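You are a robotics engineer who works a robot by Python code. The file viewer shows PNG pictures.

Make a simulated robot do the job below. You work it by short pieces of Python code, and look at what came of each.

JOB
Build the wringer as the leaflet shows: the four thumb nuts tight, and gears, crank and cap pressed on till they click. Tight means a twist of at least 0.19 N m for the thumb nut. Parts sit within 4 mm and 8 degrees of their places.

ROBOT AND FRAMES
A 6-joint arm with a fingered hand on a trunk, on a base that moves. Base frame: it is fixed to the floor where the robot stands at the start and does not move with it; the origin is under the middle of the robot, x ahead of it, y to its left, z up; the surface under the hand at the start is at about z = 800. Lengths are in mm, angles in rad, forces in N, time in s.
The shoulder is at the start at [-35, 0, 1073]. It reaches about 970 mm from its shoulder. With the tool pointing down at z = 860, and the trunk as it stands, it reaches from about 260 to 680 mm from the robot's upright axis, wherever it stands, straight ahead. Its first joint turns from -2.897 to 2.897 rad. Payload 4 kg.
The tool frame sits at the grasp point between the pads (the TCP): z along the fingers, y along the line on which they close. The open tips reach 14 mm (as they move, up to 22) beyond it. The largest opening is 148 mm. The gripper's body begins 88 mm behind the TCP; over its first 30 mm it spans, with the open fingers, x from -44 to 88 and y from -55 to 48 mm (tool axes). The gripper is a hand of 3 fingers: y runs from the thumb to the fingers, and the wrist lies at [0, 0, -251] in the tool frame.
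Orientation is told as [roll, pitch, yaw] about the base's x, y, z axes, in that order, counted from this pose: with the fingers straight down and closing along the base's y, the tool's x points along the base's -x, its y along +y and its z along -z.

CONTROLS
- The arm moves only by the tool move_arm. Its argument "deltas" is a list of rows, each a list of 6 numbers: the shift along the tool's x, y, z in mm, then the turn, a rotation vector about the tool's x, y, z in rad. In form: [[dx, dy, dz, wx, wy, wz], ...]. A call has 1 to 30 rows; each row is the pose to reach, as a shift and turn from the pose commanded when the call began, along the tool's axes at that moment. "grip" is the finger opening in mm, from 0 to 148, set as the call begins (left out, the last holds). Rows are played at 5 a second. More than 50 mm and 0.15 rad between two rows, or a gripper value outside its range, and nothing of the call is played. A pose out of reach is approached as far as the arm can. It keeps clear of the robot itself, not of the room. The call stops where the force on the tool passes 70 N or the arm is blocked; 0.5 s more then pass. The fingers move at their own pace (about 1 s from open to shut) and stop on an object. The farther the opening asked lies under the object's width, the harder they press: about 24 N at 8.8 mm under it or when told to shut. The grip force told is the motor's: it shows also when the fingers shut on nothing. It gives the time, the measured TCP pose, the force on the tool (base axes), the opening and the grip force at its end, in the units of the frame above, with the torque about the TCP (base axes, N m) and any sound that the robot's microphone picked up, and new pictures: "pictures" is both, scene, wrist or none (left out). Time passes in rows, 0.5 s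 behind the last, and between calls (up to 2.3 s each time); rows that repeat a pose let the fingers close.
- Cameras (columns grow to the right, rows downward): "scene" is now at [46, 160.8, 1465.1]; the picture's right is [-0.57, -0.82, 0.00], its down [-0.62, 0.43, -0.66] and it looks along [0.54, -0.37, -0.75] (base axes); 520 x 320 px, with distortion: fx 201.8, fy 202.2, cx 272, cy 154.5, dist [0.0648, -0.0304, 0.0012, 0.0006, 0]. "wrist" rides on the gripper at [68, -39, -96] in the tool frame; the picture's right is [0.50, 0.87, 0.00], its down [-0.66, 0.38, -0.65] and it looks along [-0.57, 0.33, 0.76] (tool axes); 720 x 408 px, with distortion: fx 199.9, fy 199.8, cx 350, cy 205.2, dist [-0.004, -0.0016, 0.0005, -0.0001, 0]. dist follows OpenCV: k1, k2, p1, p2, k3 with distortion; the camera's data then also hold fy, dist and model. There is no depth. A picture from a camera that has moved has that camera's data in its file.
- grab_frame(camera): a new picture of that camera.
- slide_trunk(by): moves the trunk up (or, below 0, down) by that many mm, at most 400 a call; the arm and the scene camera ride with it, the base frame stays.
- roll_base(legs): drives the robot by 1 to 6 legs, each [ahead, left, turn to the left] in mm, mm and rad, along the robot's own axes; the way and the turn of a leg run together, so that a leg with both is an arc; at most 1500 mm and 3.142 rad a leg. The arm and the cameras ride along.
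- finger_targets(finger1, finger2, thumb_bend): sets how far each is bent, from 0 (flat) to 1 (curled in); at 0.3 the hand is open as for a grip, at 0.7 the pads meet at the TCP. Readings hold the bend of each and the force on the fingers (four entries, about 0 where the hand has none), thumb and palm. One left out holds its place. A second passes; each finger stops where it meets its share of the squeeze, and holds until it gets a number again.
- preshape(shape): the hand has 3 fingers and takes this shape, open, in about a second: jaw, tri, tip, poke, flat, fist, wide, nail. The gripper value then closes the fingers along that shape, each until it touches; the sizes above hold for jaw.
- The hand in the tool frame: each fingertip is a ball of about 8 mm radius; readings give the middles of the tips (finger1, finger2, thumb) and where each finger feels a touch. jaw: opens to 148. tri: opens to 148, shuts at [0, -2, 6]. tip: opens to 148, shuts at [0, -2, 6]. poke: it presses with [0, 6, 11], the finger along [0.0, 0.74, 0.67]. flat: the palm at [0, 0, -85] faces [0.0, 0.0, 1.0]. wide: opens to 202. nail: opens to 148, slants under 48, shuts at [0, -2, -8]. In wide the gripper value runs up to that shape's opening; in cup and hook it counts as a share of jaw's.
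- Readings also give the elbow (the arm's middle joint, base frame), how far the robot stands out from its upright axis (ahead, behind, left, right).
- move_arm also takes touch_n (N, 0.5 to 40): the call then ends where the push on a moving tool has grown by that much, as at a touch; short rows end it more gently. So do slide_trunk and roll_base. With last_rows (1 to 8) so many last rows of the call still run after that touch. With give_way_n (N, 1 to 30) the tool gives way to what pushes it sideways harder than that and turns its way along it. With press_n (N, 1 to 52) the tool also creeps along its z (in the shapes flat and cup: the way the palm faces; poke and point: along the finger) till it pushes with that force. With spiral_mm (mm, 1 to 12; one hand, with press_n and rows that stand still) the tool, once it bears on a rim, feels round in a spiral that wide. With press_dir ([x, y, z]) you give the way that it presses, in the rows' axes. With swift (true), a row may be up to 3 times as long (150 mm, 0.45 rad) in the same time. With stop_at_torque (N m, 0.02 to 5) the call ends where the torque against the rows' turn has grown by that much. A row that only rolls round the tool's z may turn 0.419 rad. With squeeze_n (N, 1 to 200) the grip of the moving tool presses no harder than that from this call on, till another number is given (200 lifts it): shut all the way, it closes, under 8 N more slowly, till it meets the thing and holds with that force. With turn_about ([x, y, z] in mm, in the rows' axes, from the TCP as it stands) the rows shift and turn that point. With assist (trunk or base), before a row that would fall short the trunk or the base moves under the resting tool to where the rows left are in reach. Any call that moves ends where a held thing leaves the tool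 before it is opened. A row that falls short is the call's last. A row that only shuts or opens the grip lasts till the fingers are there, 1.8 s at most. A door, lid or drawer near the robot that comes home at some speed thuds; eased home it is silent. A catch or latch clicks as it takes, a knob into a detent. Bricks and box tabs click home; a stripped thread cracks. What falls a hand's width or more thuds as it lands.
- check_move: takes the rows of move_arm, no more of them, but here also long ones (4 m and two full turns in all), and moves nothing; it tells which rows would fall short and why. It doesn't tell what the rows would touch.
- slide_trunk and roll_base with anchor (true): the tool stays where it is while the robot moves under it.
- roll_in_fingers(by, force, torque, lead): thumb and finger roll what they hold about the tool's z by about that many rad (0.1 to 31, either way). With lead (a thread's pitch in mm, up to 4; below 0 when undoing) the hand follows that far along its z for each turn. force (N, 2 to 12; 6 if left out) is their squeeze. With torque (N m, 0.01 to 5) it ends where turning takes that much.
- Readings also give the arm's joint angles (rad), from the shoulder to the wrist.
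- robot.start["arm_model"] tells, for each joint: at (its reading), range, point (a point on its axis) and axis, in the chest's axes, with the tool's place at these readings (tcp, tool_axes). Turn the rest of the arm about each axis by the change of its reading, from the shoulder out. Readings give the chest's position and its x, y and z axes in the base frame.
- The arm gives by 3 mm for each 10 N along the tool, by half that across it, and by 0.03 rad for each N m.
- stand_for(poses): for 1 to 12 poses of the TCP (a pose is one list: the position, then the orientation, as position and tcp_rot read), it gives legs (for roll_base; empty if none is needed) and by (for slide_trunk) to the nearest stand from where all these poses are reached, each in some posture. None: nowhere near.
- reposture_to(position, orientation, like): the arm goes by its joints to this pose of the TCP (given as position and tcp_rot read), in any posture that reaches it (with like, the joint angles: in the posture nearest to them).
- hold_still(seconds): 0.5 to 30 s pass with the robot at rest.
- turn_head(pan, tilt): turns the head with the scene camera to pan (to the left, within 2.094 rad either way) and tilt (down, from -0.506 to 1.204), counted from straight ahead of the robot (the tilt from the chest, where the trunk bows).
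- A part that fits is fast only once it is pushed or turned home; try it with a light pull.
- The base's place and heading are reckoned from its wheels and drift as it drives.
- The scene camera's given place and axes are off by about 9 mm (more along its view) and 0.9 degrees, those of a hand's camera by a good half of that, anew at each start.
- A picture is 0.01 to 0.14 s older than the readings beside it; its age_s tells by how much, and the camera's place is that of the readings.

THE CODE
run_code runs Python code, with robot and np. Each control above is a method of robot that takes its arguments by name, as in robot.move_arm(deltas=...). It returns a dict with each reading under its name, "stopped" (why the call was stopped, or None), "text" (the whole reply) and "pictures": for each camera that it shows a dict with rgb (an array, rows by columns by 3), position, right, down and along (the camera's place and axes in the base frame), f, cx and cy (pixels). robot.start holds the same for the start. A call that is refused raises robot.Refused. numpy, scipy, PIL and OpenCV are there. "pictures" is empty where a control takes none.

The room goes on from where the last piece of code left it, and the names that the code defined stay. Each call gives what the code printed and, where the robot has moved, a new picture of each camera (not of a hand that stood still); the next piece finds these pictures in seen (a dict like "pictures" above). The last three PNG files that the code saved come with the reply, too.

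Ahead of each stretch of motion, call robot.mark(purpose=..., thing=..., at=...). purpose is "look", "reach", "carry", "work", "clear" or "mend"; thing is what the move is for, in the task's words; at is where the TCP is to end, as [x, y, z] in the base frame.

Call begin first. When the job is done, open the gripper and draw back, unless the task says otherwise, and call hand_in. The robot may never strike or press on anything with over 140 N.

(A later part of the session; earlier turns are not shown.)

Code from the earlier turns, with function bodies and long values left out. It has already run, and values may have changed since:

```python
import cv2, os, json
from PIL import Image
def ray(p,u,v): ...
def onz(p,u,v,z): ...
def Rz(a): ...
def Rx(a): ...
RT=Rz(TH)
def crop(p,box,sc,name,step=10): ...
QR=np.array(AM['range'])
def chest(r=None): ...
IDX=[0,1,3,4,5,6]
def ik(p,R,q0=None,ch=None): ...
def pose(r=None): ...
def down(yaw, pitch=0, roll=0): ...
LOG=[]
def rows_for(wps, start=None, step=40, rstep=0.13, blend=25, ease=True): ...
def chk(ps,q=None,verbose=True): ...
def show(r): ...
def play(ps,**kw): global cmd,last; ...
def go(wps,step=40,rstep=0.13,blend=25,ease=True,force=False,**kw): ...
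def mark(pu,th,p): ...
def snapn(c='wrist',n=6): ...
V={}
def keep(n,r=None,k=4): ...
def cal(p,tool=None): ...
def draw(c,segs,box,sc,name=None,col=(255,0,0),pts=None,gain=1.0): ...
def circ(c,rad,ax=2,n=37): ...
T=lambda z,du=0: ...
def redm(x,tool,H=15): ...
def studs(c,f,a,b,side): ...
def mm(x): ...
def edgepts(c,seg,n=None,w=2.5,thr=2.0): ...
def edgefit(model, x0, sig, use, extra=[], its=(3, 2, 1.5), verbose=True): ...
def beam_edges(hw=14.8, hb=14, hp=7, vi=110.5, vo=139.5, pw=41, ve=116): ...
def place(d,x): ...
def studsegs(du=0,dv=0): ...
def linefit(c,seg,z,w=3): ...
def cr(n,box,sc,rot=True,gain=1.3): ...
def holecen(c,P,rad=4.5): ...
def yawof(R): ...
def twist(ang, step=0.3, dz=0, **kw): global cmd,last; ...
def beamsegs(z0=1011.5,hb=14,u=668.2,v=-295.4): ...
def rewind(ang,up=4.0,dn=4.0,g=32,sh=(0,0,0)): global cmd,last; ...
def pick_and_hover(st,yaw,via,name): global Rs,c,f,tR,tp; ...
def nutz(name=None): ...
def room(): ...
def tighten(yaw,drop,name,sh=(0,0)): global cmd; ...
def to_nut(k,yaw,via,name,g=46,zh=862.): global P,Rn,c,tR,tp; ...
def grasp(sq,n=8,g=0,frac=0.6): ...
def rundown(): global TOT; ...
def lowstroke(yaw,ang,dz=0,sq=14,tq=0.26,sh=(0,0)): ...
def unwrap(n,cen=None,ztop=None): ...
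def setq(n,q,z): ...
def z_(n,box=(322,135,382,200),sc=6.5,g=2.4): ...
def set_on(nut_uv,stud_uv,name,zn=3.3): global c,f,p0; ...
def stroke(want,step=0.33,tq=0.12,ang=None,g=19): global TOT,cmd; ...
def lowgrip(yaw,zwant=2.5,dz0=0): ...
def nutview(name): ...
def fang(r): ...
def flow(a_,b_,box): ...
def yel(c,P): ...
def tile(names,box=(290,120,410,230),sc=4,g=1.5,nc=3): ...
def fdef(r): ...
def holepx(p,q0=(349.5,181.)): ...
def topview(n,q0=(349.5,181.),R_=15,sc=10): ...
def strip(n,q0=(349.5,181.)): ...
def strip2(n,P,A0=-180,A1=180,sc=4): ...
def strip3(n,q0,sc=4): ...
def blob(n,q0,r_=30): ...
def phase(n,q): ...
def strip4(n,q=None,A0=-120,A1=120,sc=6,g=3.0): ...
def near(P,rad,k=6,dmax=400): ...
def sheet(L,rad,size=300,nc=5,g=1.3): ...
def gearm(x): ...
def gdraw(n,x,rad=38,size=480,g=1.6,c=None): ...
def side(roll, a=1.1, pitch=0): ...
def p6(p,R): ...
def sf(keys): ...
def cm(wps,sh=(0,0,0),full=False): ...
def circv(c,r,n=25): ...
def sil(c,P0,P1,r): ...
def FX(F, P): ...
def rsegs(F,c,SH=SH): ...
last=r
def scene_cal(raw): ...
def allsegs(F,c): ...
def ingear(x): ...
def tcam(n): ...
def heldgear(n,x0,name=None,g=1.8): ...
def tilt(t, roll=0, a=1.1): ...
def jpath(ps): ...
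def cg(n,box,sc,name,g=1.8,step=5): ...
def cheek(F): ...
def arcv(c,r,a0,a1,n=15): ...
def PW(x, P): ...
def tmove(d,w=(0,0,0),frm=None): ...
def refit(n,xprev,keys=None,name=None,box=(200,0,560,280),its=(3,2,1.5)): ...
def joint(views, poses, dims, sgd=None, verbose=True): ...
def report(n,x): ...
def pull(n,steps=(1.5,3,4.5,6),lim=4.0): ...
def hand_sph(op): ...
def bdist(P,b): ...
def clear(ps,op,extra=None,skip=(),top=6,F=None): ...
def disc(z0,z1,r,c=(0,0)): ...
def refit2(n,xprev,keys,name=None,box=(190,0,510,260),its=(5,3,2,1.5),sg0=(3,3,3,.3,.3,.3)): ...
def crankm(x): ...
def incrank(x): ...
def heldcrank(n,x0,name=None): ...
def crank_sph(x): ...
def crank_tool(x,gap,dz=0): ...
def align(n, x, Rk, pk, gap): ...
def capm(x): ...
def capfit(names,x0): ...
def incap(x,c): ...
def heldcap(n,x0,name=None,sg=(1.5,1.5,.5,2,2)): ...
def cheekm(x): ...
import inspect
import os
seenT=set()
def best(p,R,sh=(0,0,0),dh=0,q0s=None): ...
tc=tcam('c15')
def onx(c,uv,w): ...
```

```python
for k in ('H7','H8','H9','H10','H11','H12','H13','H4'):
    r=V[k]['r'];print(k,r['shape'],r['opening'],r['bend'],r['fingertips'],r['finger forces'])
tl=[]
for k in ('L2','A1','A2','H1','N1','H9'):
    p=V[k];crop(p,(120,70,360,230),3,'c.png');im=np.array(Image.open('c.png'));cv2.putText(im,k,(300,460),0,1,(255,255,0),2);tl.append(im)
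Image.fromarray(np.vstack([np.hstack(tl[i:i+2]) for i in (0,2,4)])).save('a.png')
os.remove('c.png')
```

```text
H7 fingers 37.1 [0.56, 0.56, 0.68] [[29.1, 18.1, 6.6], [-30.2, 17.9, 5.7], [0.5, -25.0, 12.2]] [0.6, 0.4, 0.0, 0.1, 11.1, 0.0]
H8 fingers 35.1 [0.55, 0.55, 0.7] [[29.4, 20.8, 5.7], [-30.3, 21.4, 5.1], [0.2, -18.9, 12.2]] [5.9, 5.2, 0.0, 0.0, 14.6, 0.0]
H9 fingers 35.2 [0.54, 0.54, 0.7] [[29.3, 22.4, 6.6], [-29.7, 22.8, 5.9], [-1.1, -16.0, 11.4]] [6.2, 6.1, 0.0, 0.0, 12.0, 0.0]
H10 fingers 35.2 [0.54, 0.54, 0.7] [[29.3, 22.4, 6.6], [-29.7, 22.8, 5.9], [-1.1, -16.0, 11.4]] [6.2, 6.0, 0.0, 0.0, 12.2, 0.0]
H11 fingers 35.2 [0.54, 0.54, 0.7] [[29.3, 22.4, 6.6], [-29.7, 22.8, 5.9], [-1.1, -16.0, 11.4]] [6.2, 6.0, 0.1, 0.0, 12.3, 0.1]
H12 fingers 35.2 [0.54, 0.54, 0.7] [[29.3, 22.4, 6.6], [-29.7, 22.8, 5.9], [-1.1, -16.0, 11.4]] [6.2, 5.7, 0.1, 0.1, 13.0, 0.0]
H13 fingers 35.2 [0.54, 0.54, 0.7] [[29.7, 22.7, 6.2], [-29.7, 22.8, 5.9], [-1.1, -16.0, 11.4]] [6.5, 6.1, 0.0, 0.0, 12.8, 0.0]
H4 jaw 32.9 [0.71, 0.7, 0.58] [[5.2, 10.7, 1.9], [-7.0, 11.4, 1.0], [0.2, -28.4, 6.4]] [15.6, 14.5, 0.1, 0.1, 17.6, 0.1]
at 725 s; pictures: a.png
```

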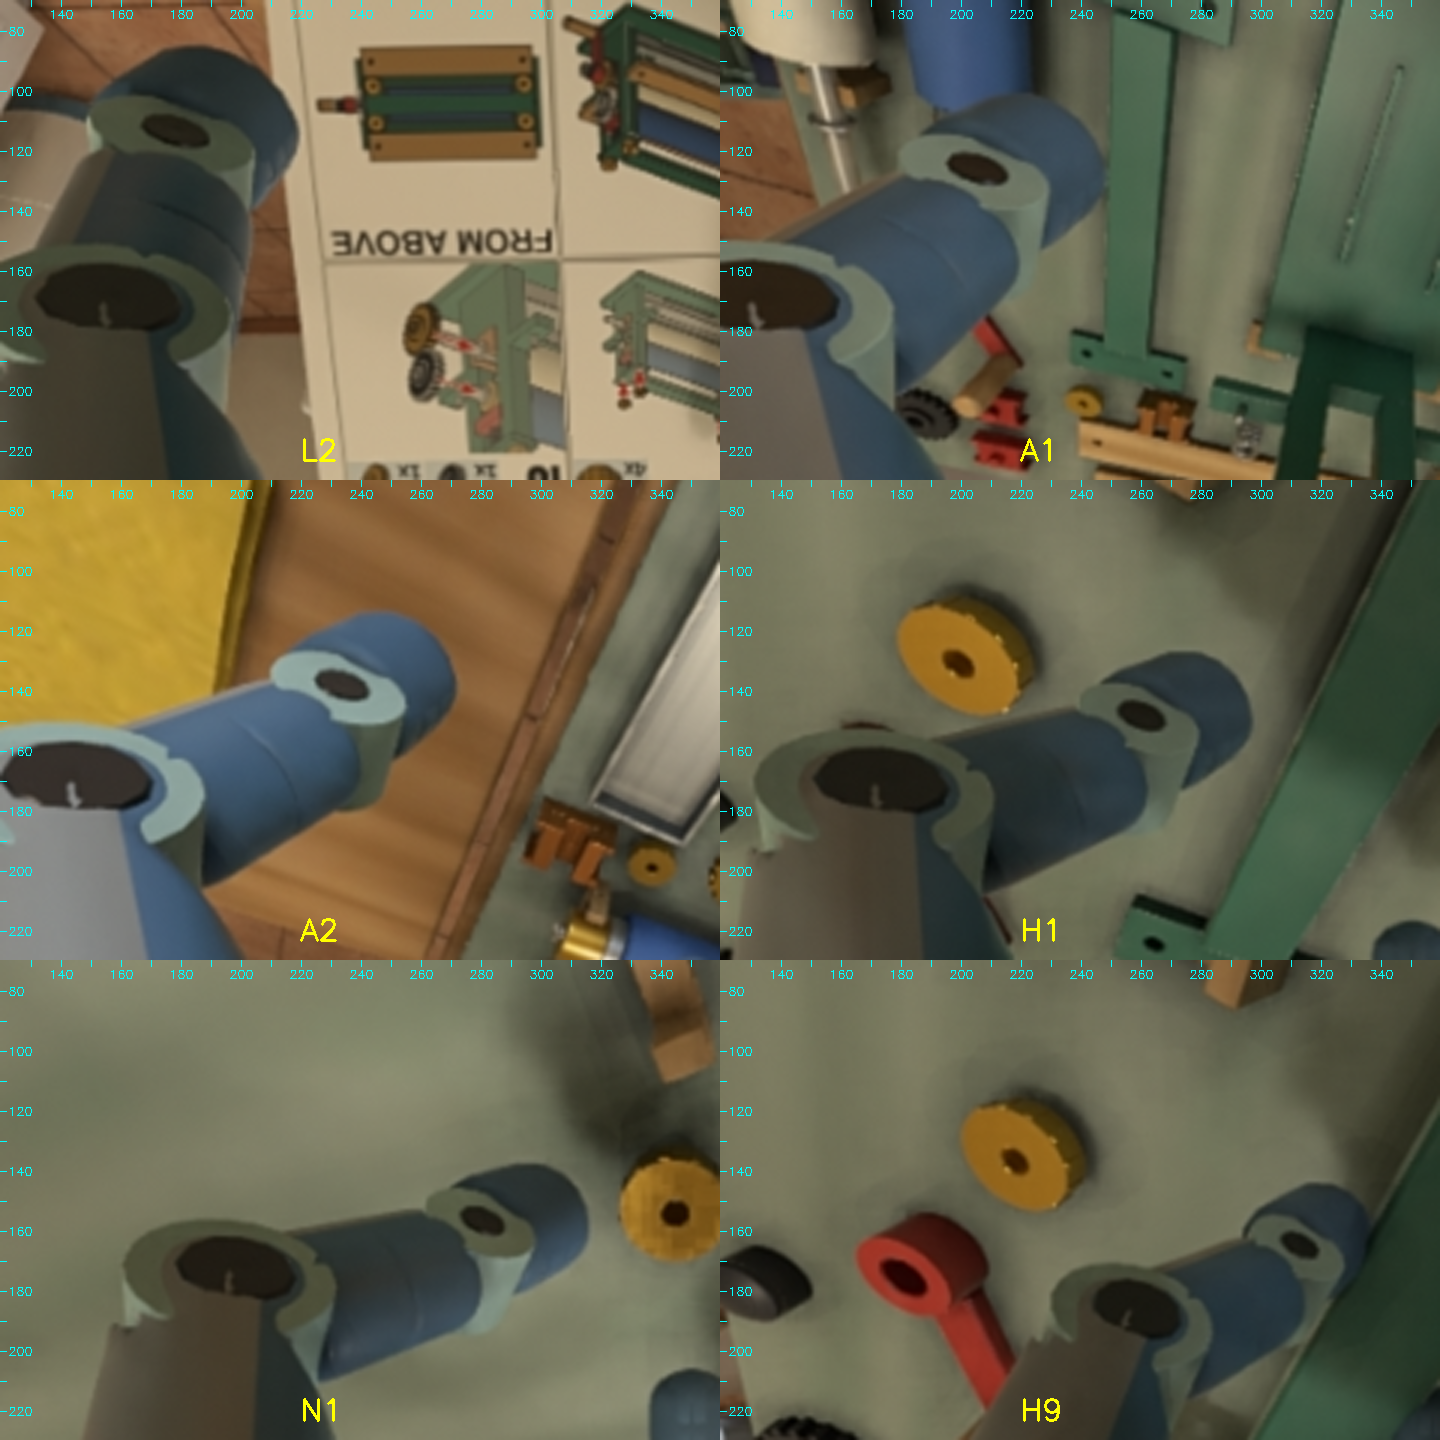

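```python
D={'L2':(82,6,(178.3,113.3),(155.7,168.7)),'A1':(67.7,6,(205.7,126),(133.3,169)),'A2':(55.7,6,(234,138),(145.3,168.3)),'H1':(42,6,(260.3,148.3),(173.7,169)),'N1':(30.5,6,(280.7,157),(198.3,172.7)),'H9':(16,11.4,(313,164.7),(258.7,186))}
for k,(r_,z_,a,b) in D.items():
    for w in (9,10):
        A=onx(tc,a,w);B=onx(tc,b,w+1)
        print(k,w,r_,A[1:].round(1),B[1:].round(1),'L3 %.1f L2 %.1f'%(np.hypot(-r_-A[1],z_-A[2]),np.linalg.norm(A[1:]-B[1:])))
# disc sizes (N1)
f=lambda x,y:((x+.5)/3-.5+120,(y-960+.5)/3-.5+70)
print('DIP disc',np.linalg.norm(onx(tc,f(427,1205),9)-onx(tc,f(533,1243),9))/2,'PIP disc',np.linalg.norm(onx(tc,f(123,1270),10)-onx(tc,f(335,1285),10))/2)
```

```text
L2 9 82 [-77.4 -17.5] [-65.6 -48.4] L3 23.9 L2 33.1
L2 10 82 [-76.6 -19. ] [-64.9 -49.3] L3 25.6 L2 32.5
A1 9 67.7 [-68.1 -17.8] [-68.8 -51.1] L3 23.8 L2 33.3
A1 10 67.7 [-67.4 -19.3] [-68.1 -52. ] L3 25.3 L2 32.6
A2 9 55.7 [-58.  -17.4] [-67.2 -49.5] L3 23.5 L2 33.3
A2 10 55.7 [-57.5 -19. ] [-66.5 -50.4] L3 25.0 L2 32.7
H1 9 42 [-48.  -16.5] [-62.6 -46.2] L3 23.2 L2 33.1
H1 10 42 [-47.7 -18. ] [-62.  -47.2] L3 24.7 L2 32.5
N1 9 30.5 [-39.4 -16.1] [-57.4 -44.1] L3 23.8 L2 33.3
N1 10 30.5 [-39.3 -17.7] [-56.9 -45.1] L3 25.3 L2 32.6
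H9 9 16 [-25.1 -10.7] [-41.1 -40. ] L3 23.9 L2 33.4
H9 10 16 [-25.3 -12.3] [-41.  -41.1] L3 25.5 L2 32.8
DIP disc 7.528986601808384 PIP disc 8.316553520808535
at 725 s; pictures: none, as the robot has not moved
```

```python
hov=np.array([646,-581,893.])-np.array([44,45,0])
wps=[((670,-514,902),side(0)),((640,-570,905),tilt(50)),(hov,down(-179.5))]
ps=rows_for(wps,None,40,0.14,25)
chk(ps);jpath(ps)
clear(ps[:3],40);clear(ps[3:],70)
sh=(44,45,0)
for p,R in [((742,-317,1050),down(91)),((742,-317,1050),down(91)@Rx(np.radians(-3))),((735,-317,925),down(91)@Rx(np.radians(-3))),((600,-261,1050),down(-89)),((600,-261,925),down(-89)),((646,-581,830),down(-179.5)),((602,-652,830),down(0.5))]:
    print(best(p,R,sh),R[:,2].round(2))
print(robot.stand_for(poses=[p6(p,R) for p,R in [((742,-317,1050),down(91)),((735,-317,925),down(91))]])['text'])
```

```text
rows 14 ik err 0.0 margins [2.49 0.79 0.78 1.47 0.14 1.64] qend [0.17 0.55 0.   1.53 0.04 0.89 1.37]
max joint step [0.04 0.08 0.   0.08 0.15 0.09 0.12] min [0.17 0.55 0.   0.81 0.04 0.89 0.82] max [0.37 1.27 0.   1.53 1.4  1.87 1.37]
clearance: ['shaftL 10 (row 0, [24. 14.  6.])', 'crank 10 (row 0, [24. 14.  6.])', 'leaflet 20 (row 0, [  72.  -42. -100.])', 'gearL 23 (row 0, [24. 14.  6.])', 'gearU 23 (row 0, [  0. -28.   6.])', 'mat 29 (row 0, [   0.    0. -251.])']
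clearance: ['shaftL 26 (row 0, [37. 21.  6.])', 'crank 28 (row 0, [37. 21.  6.])', 'gearU 32 (row 0, [  0. -43.   6.])', 'chandle 33 (row 0, [37. 21.  6.])', 'leaflet 34 (row 0, [  72.  -42. -100.])', 'gearL 36 (row 0, [  0. -43.   6.])']
(np.float64(0.0), array([-0.28,  0.82,  0.  ,  0.55, -0.05,  1.61, -2.89])) [ 0.  0. -1.]
(np.float64(1.5), array([-0.27,  0.99,  0.  ,  0.21, -0.03,  1.83, -2.9 ])) [-0.05 -0.   -1.  ]
(np.float64(0.0), array([-0.27,  0.86,  0.  ,  0.82, -0.03,  1.34, -2.89])) [-0.05 -0.   -1.  ]
(np.float64(0.0), array([-0.45,  0.37,  0.  ,  1.38, -0.08,  1.24,  0.45])) [ 0.  0. -1.]
(np.float64(0.0), array([-0.44,  0.5 ,  0.  ,  1.54, -0.09,  0.95,  0.46])) [ 0.  0. -1.]
(np.float64(0.0), array([0.17, 0.65, 0.  , 1.55, 0.04, 0.77, 1.36])) [ 0.  0. -1.]
(np.float64(0.0), array([ 0.31,  0.6 ,  0.  ,  1.66,  0.08,  0.72, -1.95])) [ 0.  0. -1.]
legs: [[1200.0, 75.0, 0.0], [0.0, 0.0, 0.524]]
by: 0.0
at 725 s; pictures: scene, wrist
```

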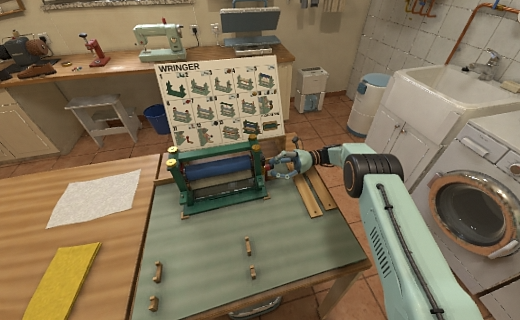

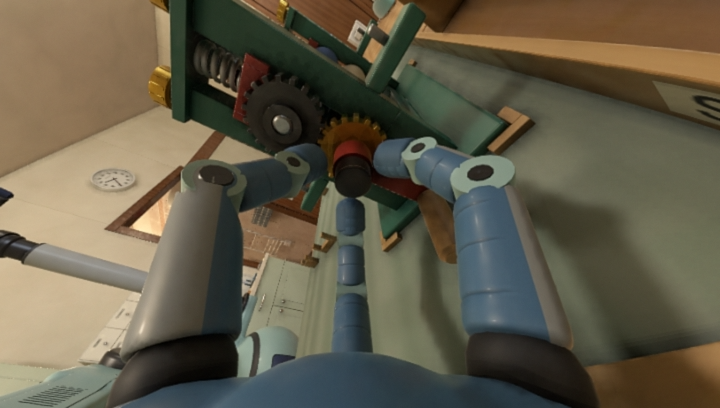

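```python
for sh in [(44,45,0),(44,0,0),(44,20,0),(44,70,0),(44,-30,0)]:
    wps=[((600,-581,1000),down(-179.5)),((600,-600,1000),down(-89)),((620,-640,1000),down(0)),((680,-480,1050),down(50)),((742,-317,1050),down(91)),((735,-317,925),down(91))]
    print(sh,cm(wps,sh))
print(p6(np.array([742,-317,1050.]),down(91)))
print(robot.stand_for(poses=[p6(np.array([735,-317,925.]),down(91))])['text'])
print(robot.stand_for(poses=[p6(np.array([735,-317,925.]),down(70))])['text'])
```

```text
(44, 45, 0) would fall short: row 4 (row 4: joint 5 at its end (1 is at the shoulder); short by 148.0 mm and 4.643 rad; another posture of the arm reaches the last pose; with assist the robot looks for a place from which the rows are in reach); fingertips at the last pose, as now bent (base frame): [[761.0, -168.0, 920.0], [748.0, -127.0, 920.0], [789.0, -136.0, 920.0]]
(44, 0, 0) would fall short: row 4, 5, 6 (row 4: joint 5 at its end (1 is at the shoulder); short by 146.0 mm and 4.573 rad; another posture of the arm reaches the last pose; with assist the robot looks for a place from which the rows are in reach); fingertips at the last pose, as now bent (base frame): [[748.0, -125.0, 920.0], [735.0, -84.0, 920.0], [775.0, -93.0, 920.0]]
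(44, 20, 0) would fall short: row 4, 5, 6 (row 4: joint 5 at its end (1 is at the shoulder); short by 146.0 mm and 4.608 rad; another posture of the arm reaches the last pose; with assist the robot looks for a place from which the rows are in reach); fingertips at the last pose, as now bent (base frame): [[754.0, -144.0, 920.0], [741.0, -103.0, 920.0], [781.0, -112.0, 920.0]]
(44, 70, 0) would fall short: row 4 (row 4: joint 5 at its end (1 is at the shoulder); short by 149.0 mm and 4.677 rad; another posture of the arm reaches the last pose; with assist the robot looks for a place from which the rows are in reach); fingertips at the last pose, as now bent (base frame): [[769.0, -192.0, 920.0], [755.0, -151.0, 920.0], [796.0, -160.0, 920.0]]
(44, -30, 0) would fall short: row 4, 5, 6 (row 4: joint 5 at its end (1 is at the shoulder); short by 144.0 mm and 4.538 rad; another posture of the arm reaches the last pose; with assist the robot looks for a place from which the rows are in reach); fingertips at the last pose, as now bent (base frame): [[739.0, -96.0, 920.0], [726.0, -56.0, 920.0], [767.0, -64.0, 920.0]]
[802.25995932168, -86.20880273601156, 1050.0, 0.0, 0.0, 1.8849555921538759]
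legs: [[450.0, -375.0, 0.0]]
by: 0.0
legs: [[450.0, -375.0, 0.0]]
by: 0.0
at 725 s; pictures: scene, wrist
```

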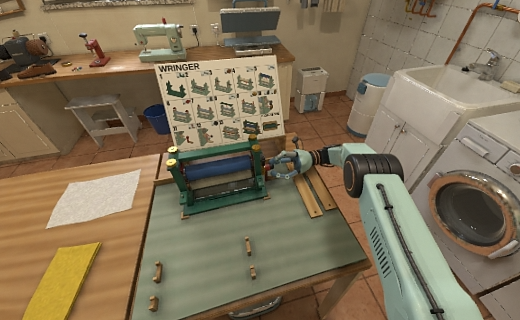

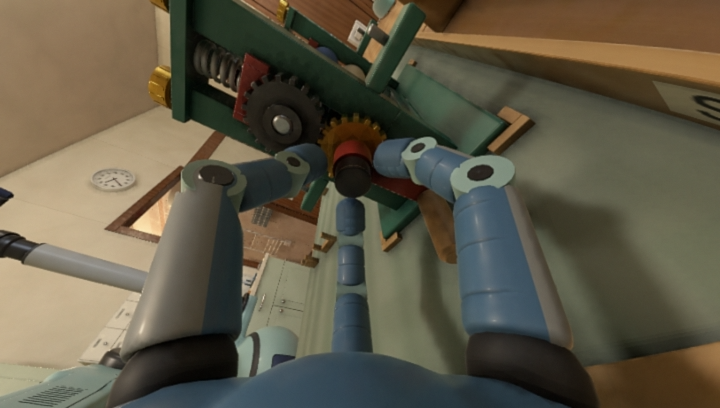

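```python
mark('reach','board',(646,-581,893))
r=play(ps,grip=48,squeeze_n=20)
keep('P0',k=4)
r=robot.roll_base(legs=[[43,48,0]]);last=r;LOG.append(r);cmd=pose(r);show(r)
rb=r['robot x, y, heading'];print(RT.T@np.array([rb[0],rb[1],0]),rb[2],chest())
keep('P1',k=6)
```

```text
t=728.8 p [ 602.2 -626.2  894.8] rpy [   0.1    0.1 -179.4] F [-0.2  0.4  0.2] M [-0.01 -0.02  0.  ] open 49.2 gf 0.1 stop: None
    joints allow a turn about the tool's z of: [1.571, -4.363]
P0 cam in tool [ 67.9 -39.8 -94.7] tips [[27.9, 15.6, 5.8], [-27.8, 15.8, 5.6], [-0.2, -30.7, 4.4]] [0.57, 0.57, 0.57]
t=731.4 p [ 608.  -619.9  894.6] rpy [   0.1   -0.1 -179.4] F [ 0.7  0.1 -0.4] M [-0.02 -0.04  0.01] open 49.2 gf 0.0 stop: stopped in leg 1: the robot was blocked (the scanner: something stands in the base's way); the commanded pose is now the measured one
    stops so far: 1
    stopped in leg 1: the robot was blocked (the scanner: something stands in the base's way); the commanded pose is now the measured one
[  85.079 -524.806    0.   ] 0.292 (array([  19.952, -523.717, 1077.6  ]), array([[ 0.986,  0.007,  0.169],
       [-0.007,  1.   , -0.001],
       [-0.169,  0.   ,  0.986]]))
P1 cam in tool [ 67.9 -39.7 -95.3] tips [[27.9, 15.6, 5.8], [-27.8, 15.8, 5.6], [-0.2, -30.7, 4.4]] [0.57, 0.57, 0.57]
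at 731 s; pictures: scene, wrist
```

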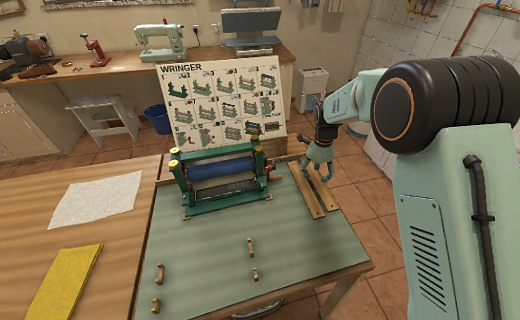

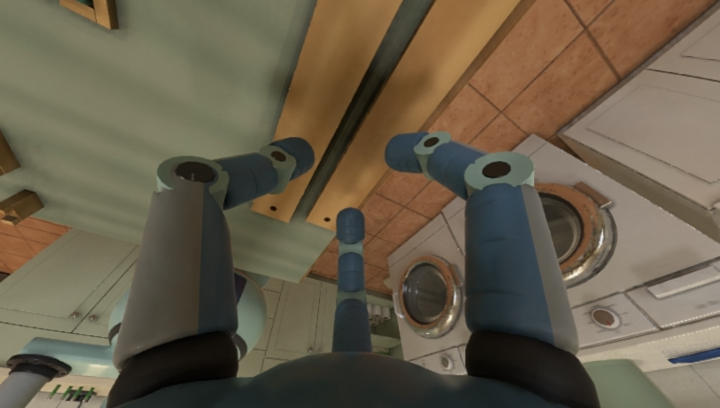

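```python
def BX(b,p):
    return np.array([b[0],b[1],0])+Rz(np.radians(b[2]))@np.array(p,float)
def boardm(b,z=820.5,L=140,W=22,pre=''):
    return {pre+'l':[BX(b,(-L,W,z)),BX(b,(L,W,z))],pre+'r':[BX(b,(-L,-W,z)),BX(b,(L,-W,z))],pre+'n':[BX(b,(-L,-W,z)),BX(b,(-L,W,z))],pre+'f':[BX(b,(L,-W,z)),BX(b,(L,W,z))],
            pre+'hn':circ(BX(b,(-125,0,z)),4),pre+'hf':circ(BX(b,(125,0,z)),4)}
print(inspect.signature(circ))
c=cal(V['P1'])
for q in ((273,208),(327,219)):
    P=onz(c,*q,820.5);h=holecen(c,P,3.5);print(h,onz(c,*h,820.5).round(1))
b1=[618,-585,.55];b2=[630,-646,.45]
segs=list(boardm(b1).values())+list(boardm(b2).values())
draw(c,segs,(230,0,560,250),4,'a.png')
s=scene_cal(snapn('scene',6));V['S16']=s
draw(s,segs,(270,140,390,320),6,'b.png');
```

```text
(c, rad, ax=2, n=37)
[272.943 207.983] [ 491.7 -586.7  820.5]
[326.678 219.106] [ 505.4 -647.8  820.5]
at 731 s; pictures: a.png, b.png
```

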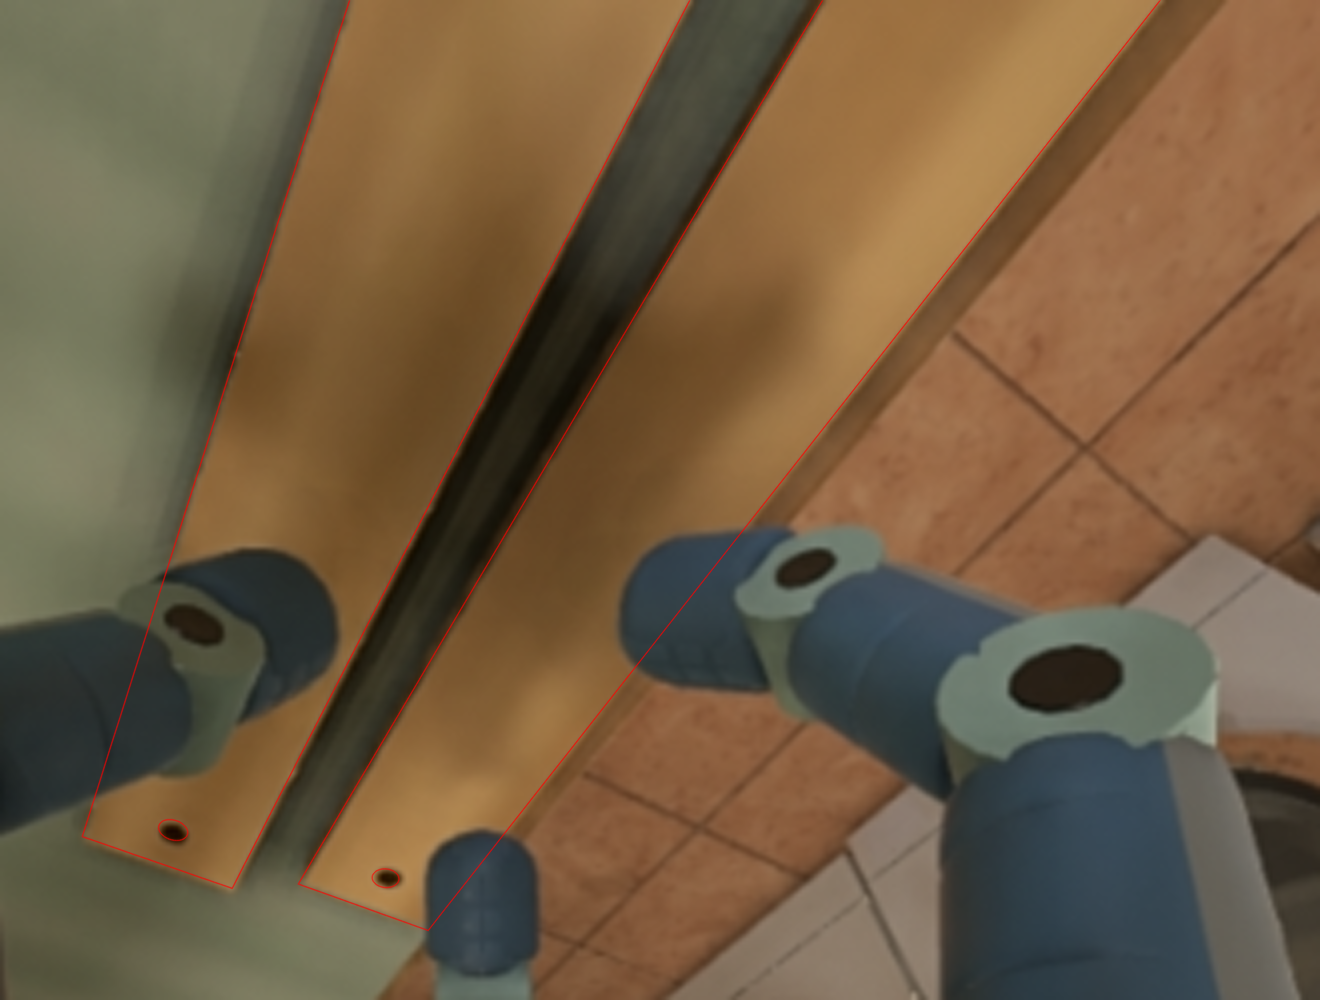

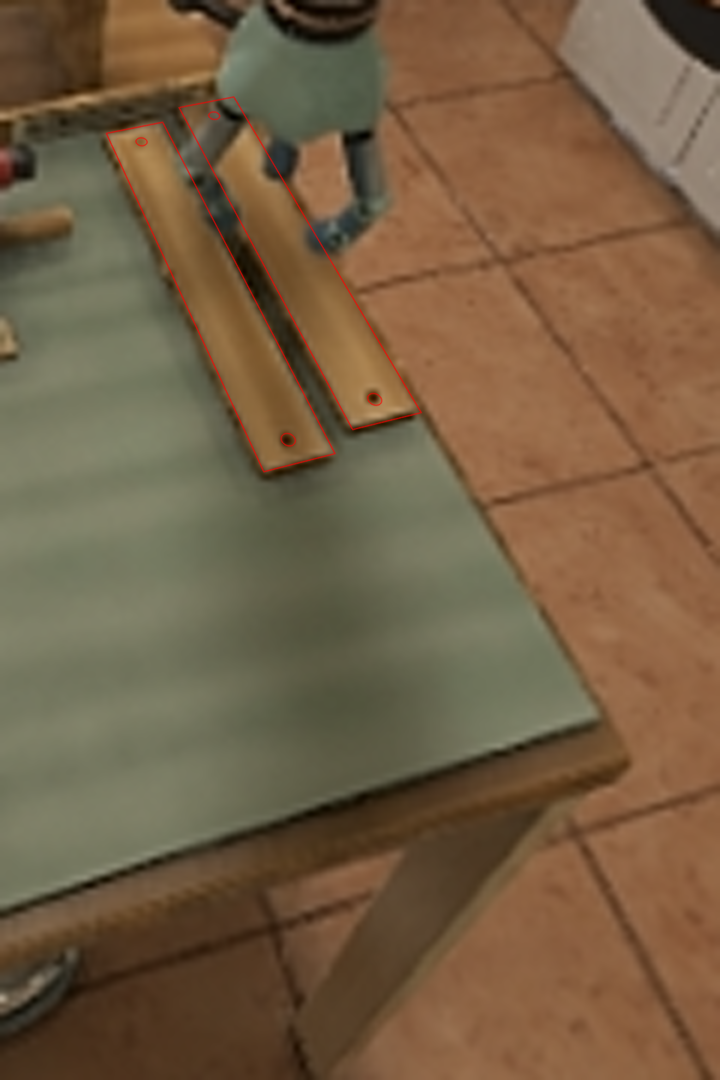

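```python
def m2(x):
    m=boardm(x[:3],W=x[6],pre='a');m.update(boardm(x[3:6],W=x[6],pre='b'))
    m['aHn']=BX(x[:3],(-125,0,820.5));m['bHn']=BX(x[3:6],(-125,0,820.5))
    for k,(a,b) in {'al':(-10,130),'ar':(-100,130),'bl':(-120,130),'br':(20,130)}.items():
        bb=x[:3] if k[0]=='a' else x[3:6];s_=1 if k[1]=='l' else -1
        m[k]=[BX(bb,(a+10,s_*x[6],820.5)),BX(bb,(b-40,s_*x[6],820.5))]
    return m
ex=[(c,'aHn',272.94,207.98),(c,'bHn',326.68,219.1)]
xb=edgefit(m2,b1+b2+[22],[3,3,1,3,3,1,1],[(c,k) for k in ('al','ar','bl','br','an','bn')],extra=ex,its=(2,1.5))
def ft(**kw):
    global last
    r=robot.finger_targets(**kw);last=r;LOG.append(r);show(r);print('   tips',r['fingertips'],'ff',r['finger forces'],r['bend']);return r
r=ft(finger1=0.365,finger2=0.365,thumb_bend=0.565)
keep('P2',k=6);
```

```text
x [ 616.64 -585.43    0.68  630.54 -646.51    0.6    22.1 ] 
sd [0.2  0.05 0.07 0.23 0.06 0.06 0.04]
{'aHn': (2, 0.23, 0.1), 'bHn': (2, -0.01, 0.1), 'al': (23, 0.01, 0.16), 'ar': (37, 0.02, 0.15), 'bl': (36, -0.0, 0.1), 'br': (40, 0.0, 0.07), 'an': (15, -0.01, 0.07), 'bn': (10, 0.03, 0.05)}
t=732.6 p [ 608.  -619.9  894.6] rpy [   0.1   -0.1 -179.4] F [ 0.7 -0.  -0.2] M [-0.04  0.02  0.01] open 76.7 gf 0.1 stop: None
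    mean force: [-0.08, -0.21, 0.01]
    stops so far: 1
   tips [[60.6, 34.5, 6.1], [-61.2, 34.4, 5.8], [-1.0, -32.7, 5.4]] ff [0.0, 0.0, 0.0, 0.1, 0.0, 0.0] [0.36, 0.36, 0.56]
P2 cam in tool [ 67.9 -39.7 -95.3] tips [[60.6, 34.5, 6.1], [-61.2, 34.4, 5.8], [-1.0, -32.7, 5.4]] [0.36, 0.36, 0.56]
at 733 s; pictures: scene, wrist
```

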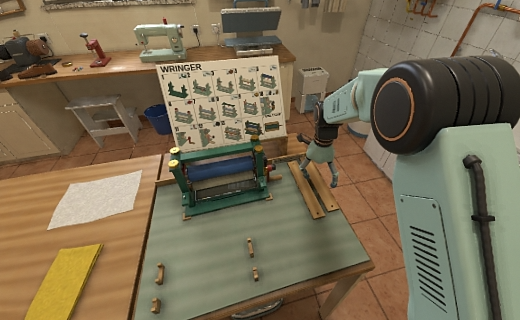

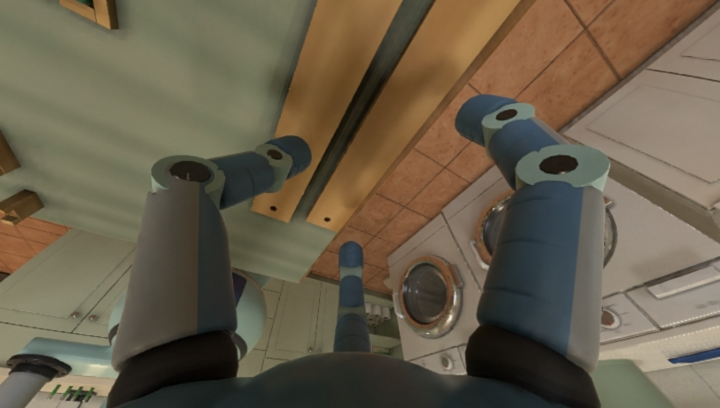

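```python
r=ft(finger1=0.29,finger2=0.29,thumb_bend=0.61)
tp=np.array(r['fingertips']);yf=tp[:2,1].mean()
Rp=down(-179.35);pp=np.array([636.6,-615.8+yf+0.4,845.])
mark('reach','board',pp-[0,0,18])
r=go([(pp+[0,0,12],Rp),(pp,Rp)],step=30,blend=12)
keep('P3',k=6)
c=cal(V['P3'])
tp=np.array(r['fingertips']);P,R=pose();print((P+tp@R.T).round(1))
segs=list(boardm(xb[:3]).values())+list(boardm(xb[3:6]).values())
draw(c,segs,(230,0,620,330),3,'a.png');
```

```text
t=733.7 p [ 608.  -619.9  894.6] rpy [   0.1   -0.1 -179.4] F [ 0.1 -0.   0.8] M [0.01 0.01 0.01] open 83.3 gf 0.0 stop: None
    mean force: [0.02, -0.34, -0.02]
    stops so far: 1
   tips [[72.6, 41.4, 4.5], [-73.8, 41.8, 5.0], [-0.2, -23.5, 5.8]] ff [0.0, 0.0, 0.0, 0.1, 0.0, 0.0] [0.29, 0.28, 0.61]
rows 4 ik err 0.0 margins [2.71 1.39 1.05 2.83 1.12 1.54] qend [0.08 0.67 0.   1.45 0.02 0.85 1.46]
t=734.9 p [ 636.1 -572.6  845.8] rpy [   0.    -0.2 -179.4] F [ 0.  -0.9 -0.3] M [-0.01 -0.01 -0.02] open 83.3 gf 0.0 stop: None
    joints allow a turn about the tool's z of: [1.571, -4.363]
    stops so far: 1
P3 cam in tool [ 68.5 -38.3 -94.6] tips [[72.6, 41.4, 4.5], [-73.8, 41.8, 5.0], [-0.2, -23.5, 5.8]] [0.28, 0.28, 0.62]
[[ 709.1 -613.3  841.1]
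 [ 562.7 -615.1  841. ]
 [ 635.6 -549.1  840. ]]
at 735 s; pictures: scene, wrist, a.png
```

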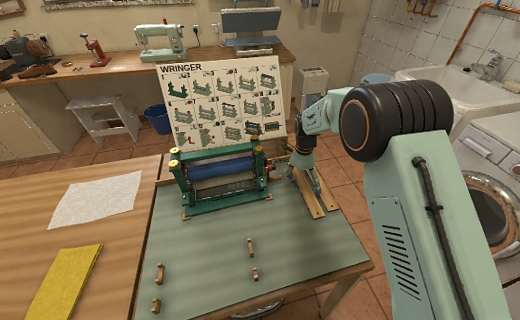

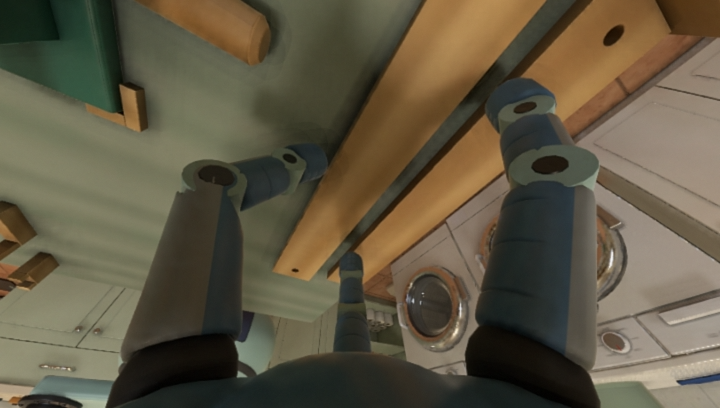

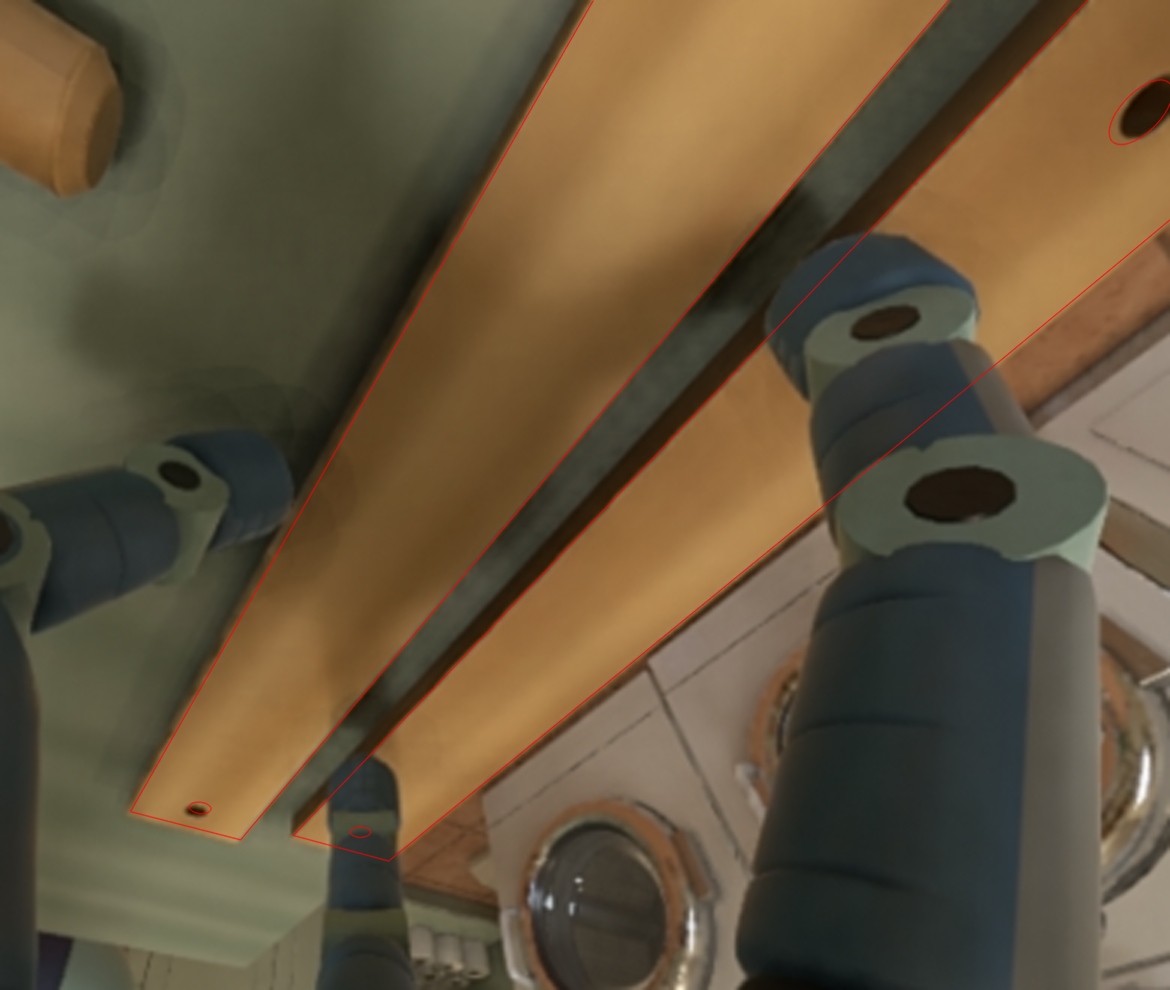

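```python
def m3(x):
    m={}
    m['aHn']=BX(x[:3],(-125,0,820.5))
    for k,(a,b) in {'al':(-100,70),'ar':(-100,85),'bl':(-30,50),'br':(-50,40)}.items():
        bb=x[:3] if k[0]=='a' else x[3:6];s_=1 if k[1]=='l' else -1
        m[k]=[BX(bb,(a,s_*x[6],820.5)),BX(bb,(b,s_*x[6],820.5))]
    m['an']=[BX(x[:3],(-140,-18,820.5)),BX(x[:3],(-140,18,820.5))]
    m['bH']=circ(BX(x[3:6],(125,0,820.5)),x[7])
    m['bb']=[BX(x[3:6],(85,x[6],820.5-x[8])),BX(x[3:6],(115,x[6],820.5-x[8]))]
    return m
h=holecen(c,BX(xb[:3],(-125,0,820.5)),3);print(h)
xb3=edgefit(m3,list(xb[:7])+[2.8,8],[2,2,.5,2,2,.5,1,1,2],[(c,k) for k in ('al','ar','bl','br','an','bH','bb')],extra=[(c,'aHn',*h)],its=(3,2,1.5))
draw(c,[v for k,v in m3(xb3).items() if k!='aHn'],(480,0,660,110),7,'a.png',gain=1.4);
for u in (563,709):
    va=BX(xb3[:3],(u-xb3[0],-xb3[6],0))[1];vb=BX(xb3[3:6],(u-xb3[3],xb3[6],0))[1];print(u,va,vb,(va+vb)/2)
print(cmd[0],pose()[0])
```

```text
[294.703 269.991]
x [ 613.34 -585.09    0.54  631.74 -646.82    0.48   22.36    3.89    9.46] 
sd [0.28 0.05 0.05 0.04 0.06 0.04 0.04 0.04 0.13]
{'aHn': (2, -0.01, 0.1), 'al': (32, 0.06, 0.17), 'ar': (40, -0.06, 0.08), 'bl': (40, -0.07, 0.14), 'br': (40, 0.07, 0.07), 'an': (12, -0.05, 0.05), 'bH': (37, 0.01, 0.09), 'bb': (30, 0.03, 0.24)}
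563 -607.9274351731186 -625.0357079388916 -616.4815715560051
709 -606.556021919611 -623.8110327338945 -615.1835273267527
[ 636.6 -573.8  845. ] [ 636.084 -572.593  845.8  ]
at 735 s; pictures: a.png
```

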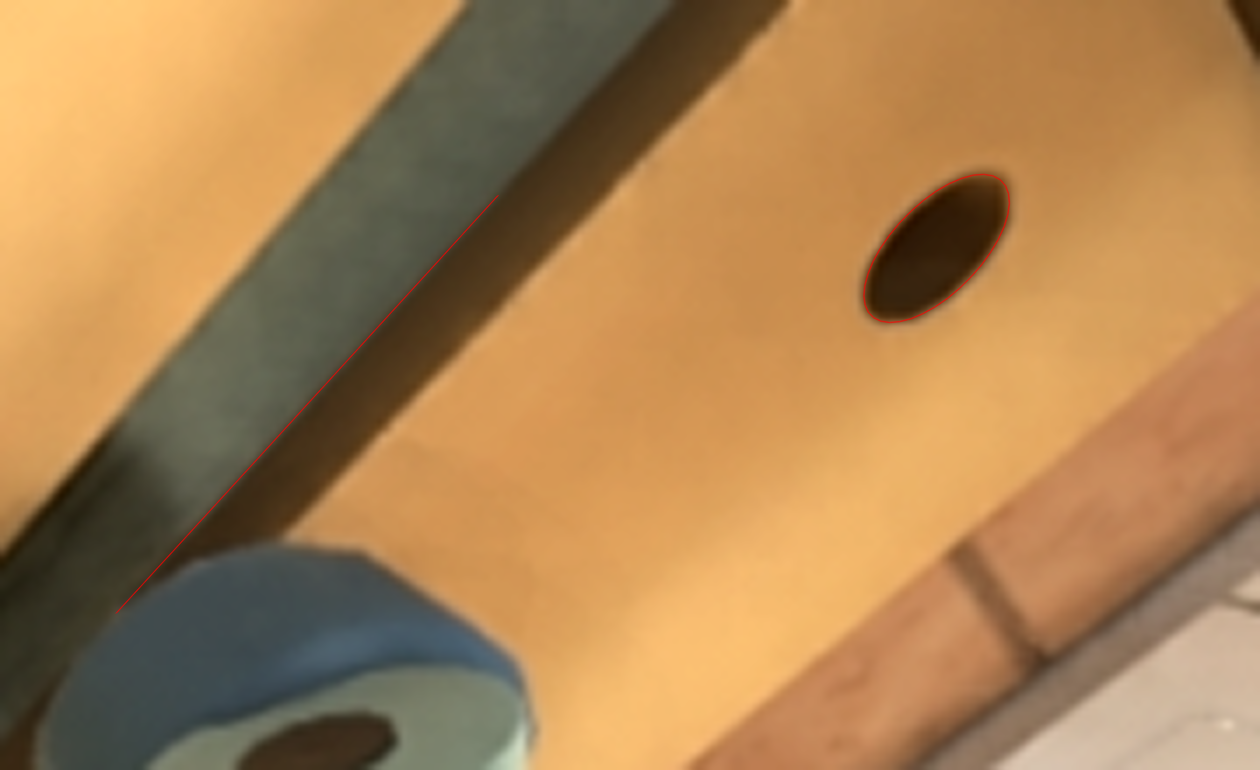

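```python
Rq=Rp@Rx(0.024)
p0=np.array([636.0,-574.0,0])
rows=[(p0+[0,0,z],Rq) for z in (838,833,829.5,827,825.5,824.5)]
r=play(rows,touch_n=3)
print(r['fingertips'],r['finger forces'])
keep('P4',k=4);
```

```text
t=736.2 p [ 636.7 -573.2  831.8] rpy [  -1.4    0.1 -179.4] F [-1.7 -0.1 -0.2] M [ 0.03 -0.01  0.  ] open 83.1 gf 0.0 stop: stopped in row 4: the force on the tool changed by as much as was asked; the commanded pose now lies on the row's line, as far along as the tool got
    joints allow a turn about the tool's z of: [1.571, -4.363]
    stops so far: 1
    stopped in row 4: the force on the tool changed by as much as was asked; the commanded pose now lies on the row's line, as far along as the tool got
[[72.5, 41.0, 5.0], [-73.8, 41.8, 5.0], [-0.2, -23.5, 5.8]] [0.0, 0.0, 0.1, 0.0, 0.0, 0.1]
P4 cam in tool [ 67.  -38.9 -97.1] tips [[72.5, 41.0, 5.0], [-73.8, 41.8, 5.0], [-0.2, -23.5, 5.8]] [0.28, 0.28, 0.62]
at 736 s; pictures: scene, wrist
```

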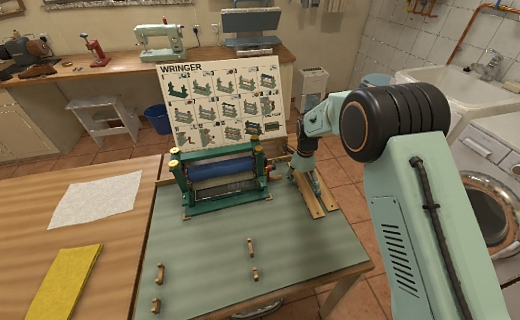

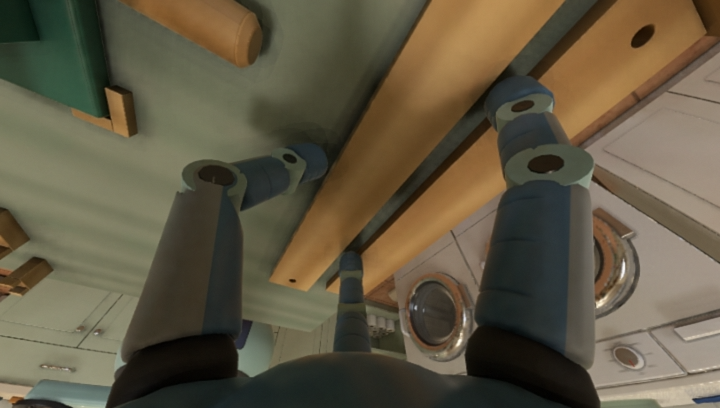

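```python
r=play([cmd]*5,press_n=3.5)
print(r['fingertips'],r['finger forces'])
keep('P5',k=6)
c=cal(V['P5'])
tp=np.array(r['fingertips']);P,R=pose();print((P+tp@R.T).round(1))
segs=list(boardm(xb3[:3]).values())+list(boardm(xb3[3:6]).values())
draw(c,segs,(230,0,660,330),3,'a.png',gain=1.2);
```

```text
t=737.6 p [ 636.2 -573.5  828.3] rpy [  -1.4   -0.1 -179.4] F [-0.2 -0.   0.5] M [ 0.01 -0.01  0.05] open 83.1 gf 0.4 stop: None
    mean force: [0.01, 0.15, -0.08]
    joints allow a turn about the tool's z of: [1.571, -4.363]
    stops so far: 1
[[73.2, 41.7, 4.8], [-73.8, 41.8, 5.0], [-0.2, -23.5, 5.8]] [0.0, 0.1, 0.1, 0.0, 0.1, 0.0]
P5 cam in tool [ 68.  -38.9 -94.9] tips [[73.2, 41.7, 4.8], [-73.8, 41.8, 5.0], [-0.2, -23.5, 5.8]] [0.28, 0.28, 0.62]
[[ 709.8 -614.3  822.3]
 [ 562.8 -615.9  822.4]
 [ 635.8 -549.8  823.1]]
at 738 s; pictures: scene, wrist, a.png
```

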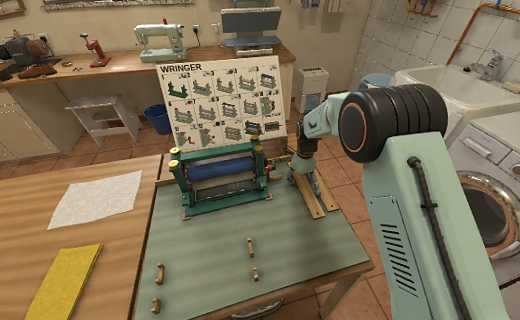

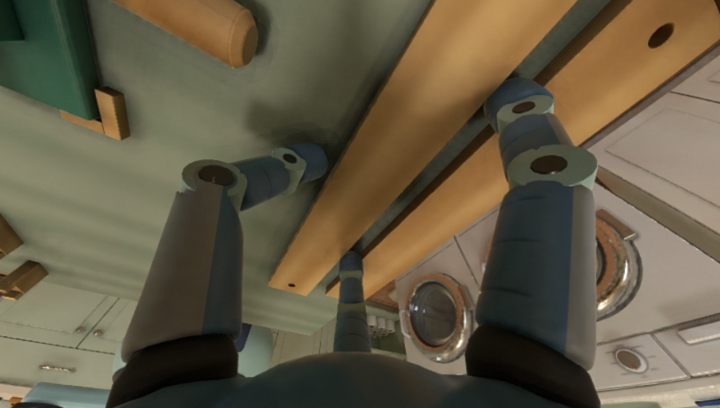

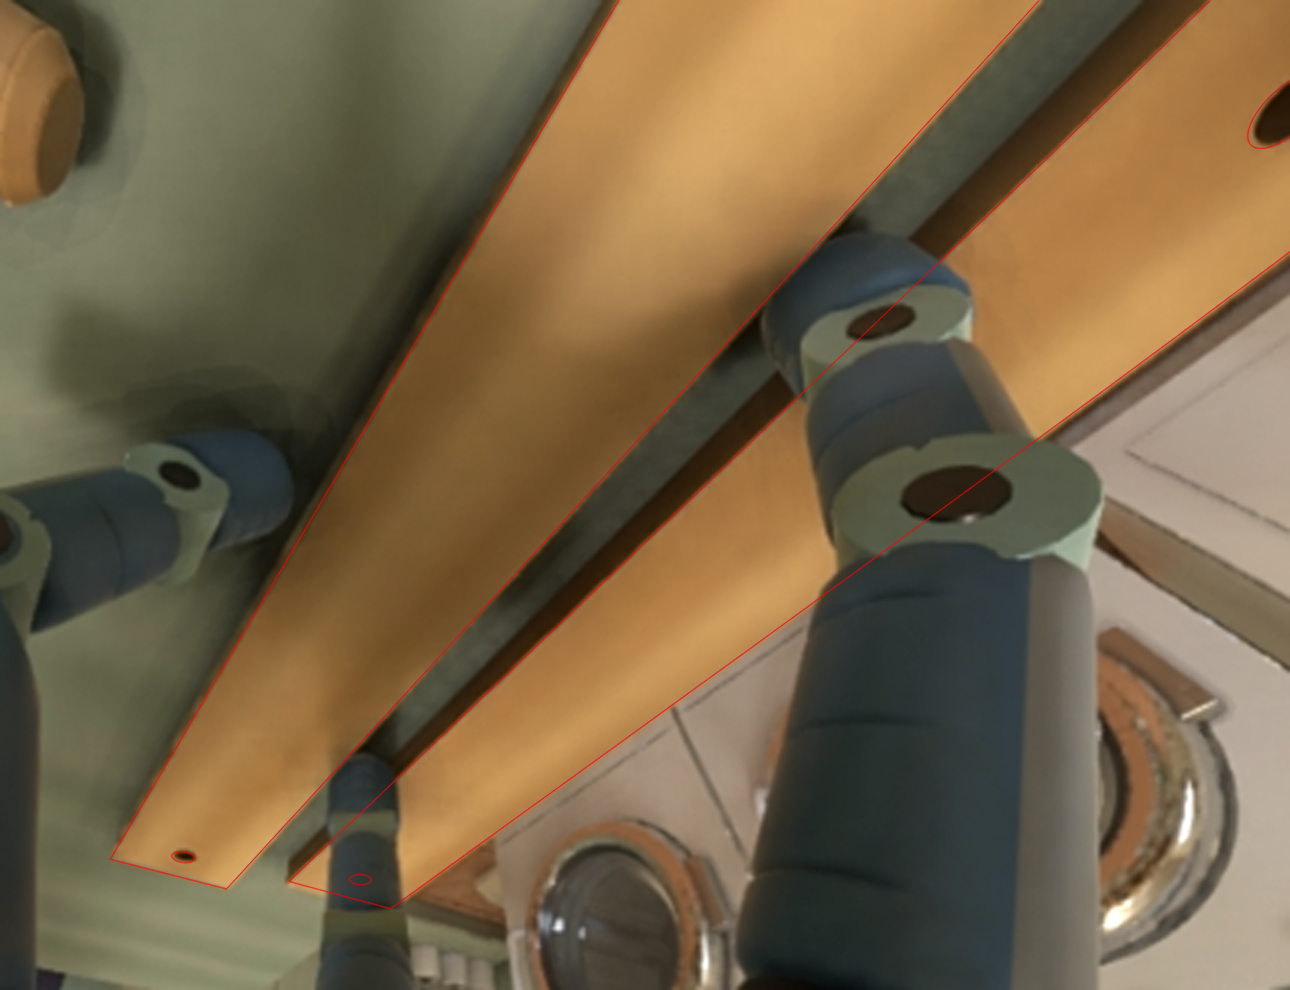

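```python
r=play([cmd]*6,press_n=3.5)
print(r['fingertips'],r['finger forces'])
tp=np.array(r['fingertips']);P,R=pose();print((P+tp@R.T).round(1))
```

```text
t=739.3 p [ 637.  -572.3  825.5] rpy [  -1.5    0.1 -179.4] F [0.5 0.8 2.8] M [-0.01  0.01 -0.01] open 82.7 gf 1.4 stop: None
    mean force: [-0.06, 0.35, 2.09]
    touch: [[73.9, 45.1, 8.9], [-74.2, 44.0, 10.0], [0.0, -22.3, 13.4]]
    joints allow a turn about the tool's z of: [1.571, -4.363]
    stops so far: 1
[[73.2, 41.7, 4.8], [-73.3, 43.2, 4.6], [-0.2, -21.2, 4.0]] [1.1, 1.0, 0.0, 0.0, 1.1, 0.0]
[[ 710.6 -613.1  819.7]
 [ 564.2 -616.2  819.7]
 [ 636.6 -551.1  822.1]]
at 739 s; pictures: scene, wrist
```

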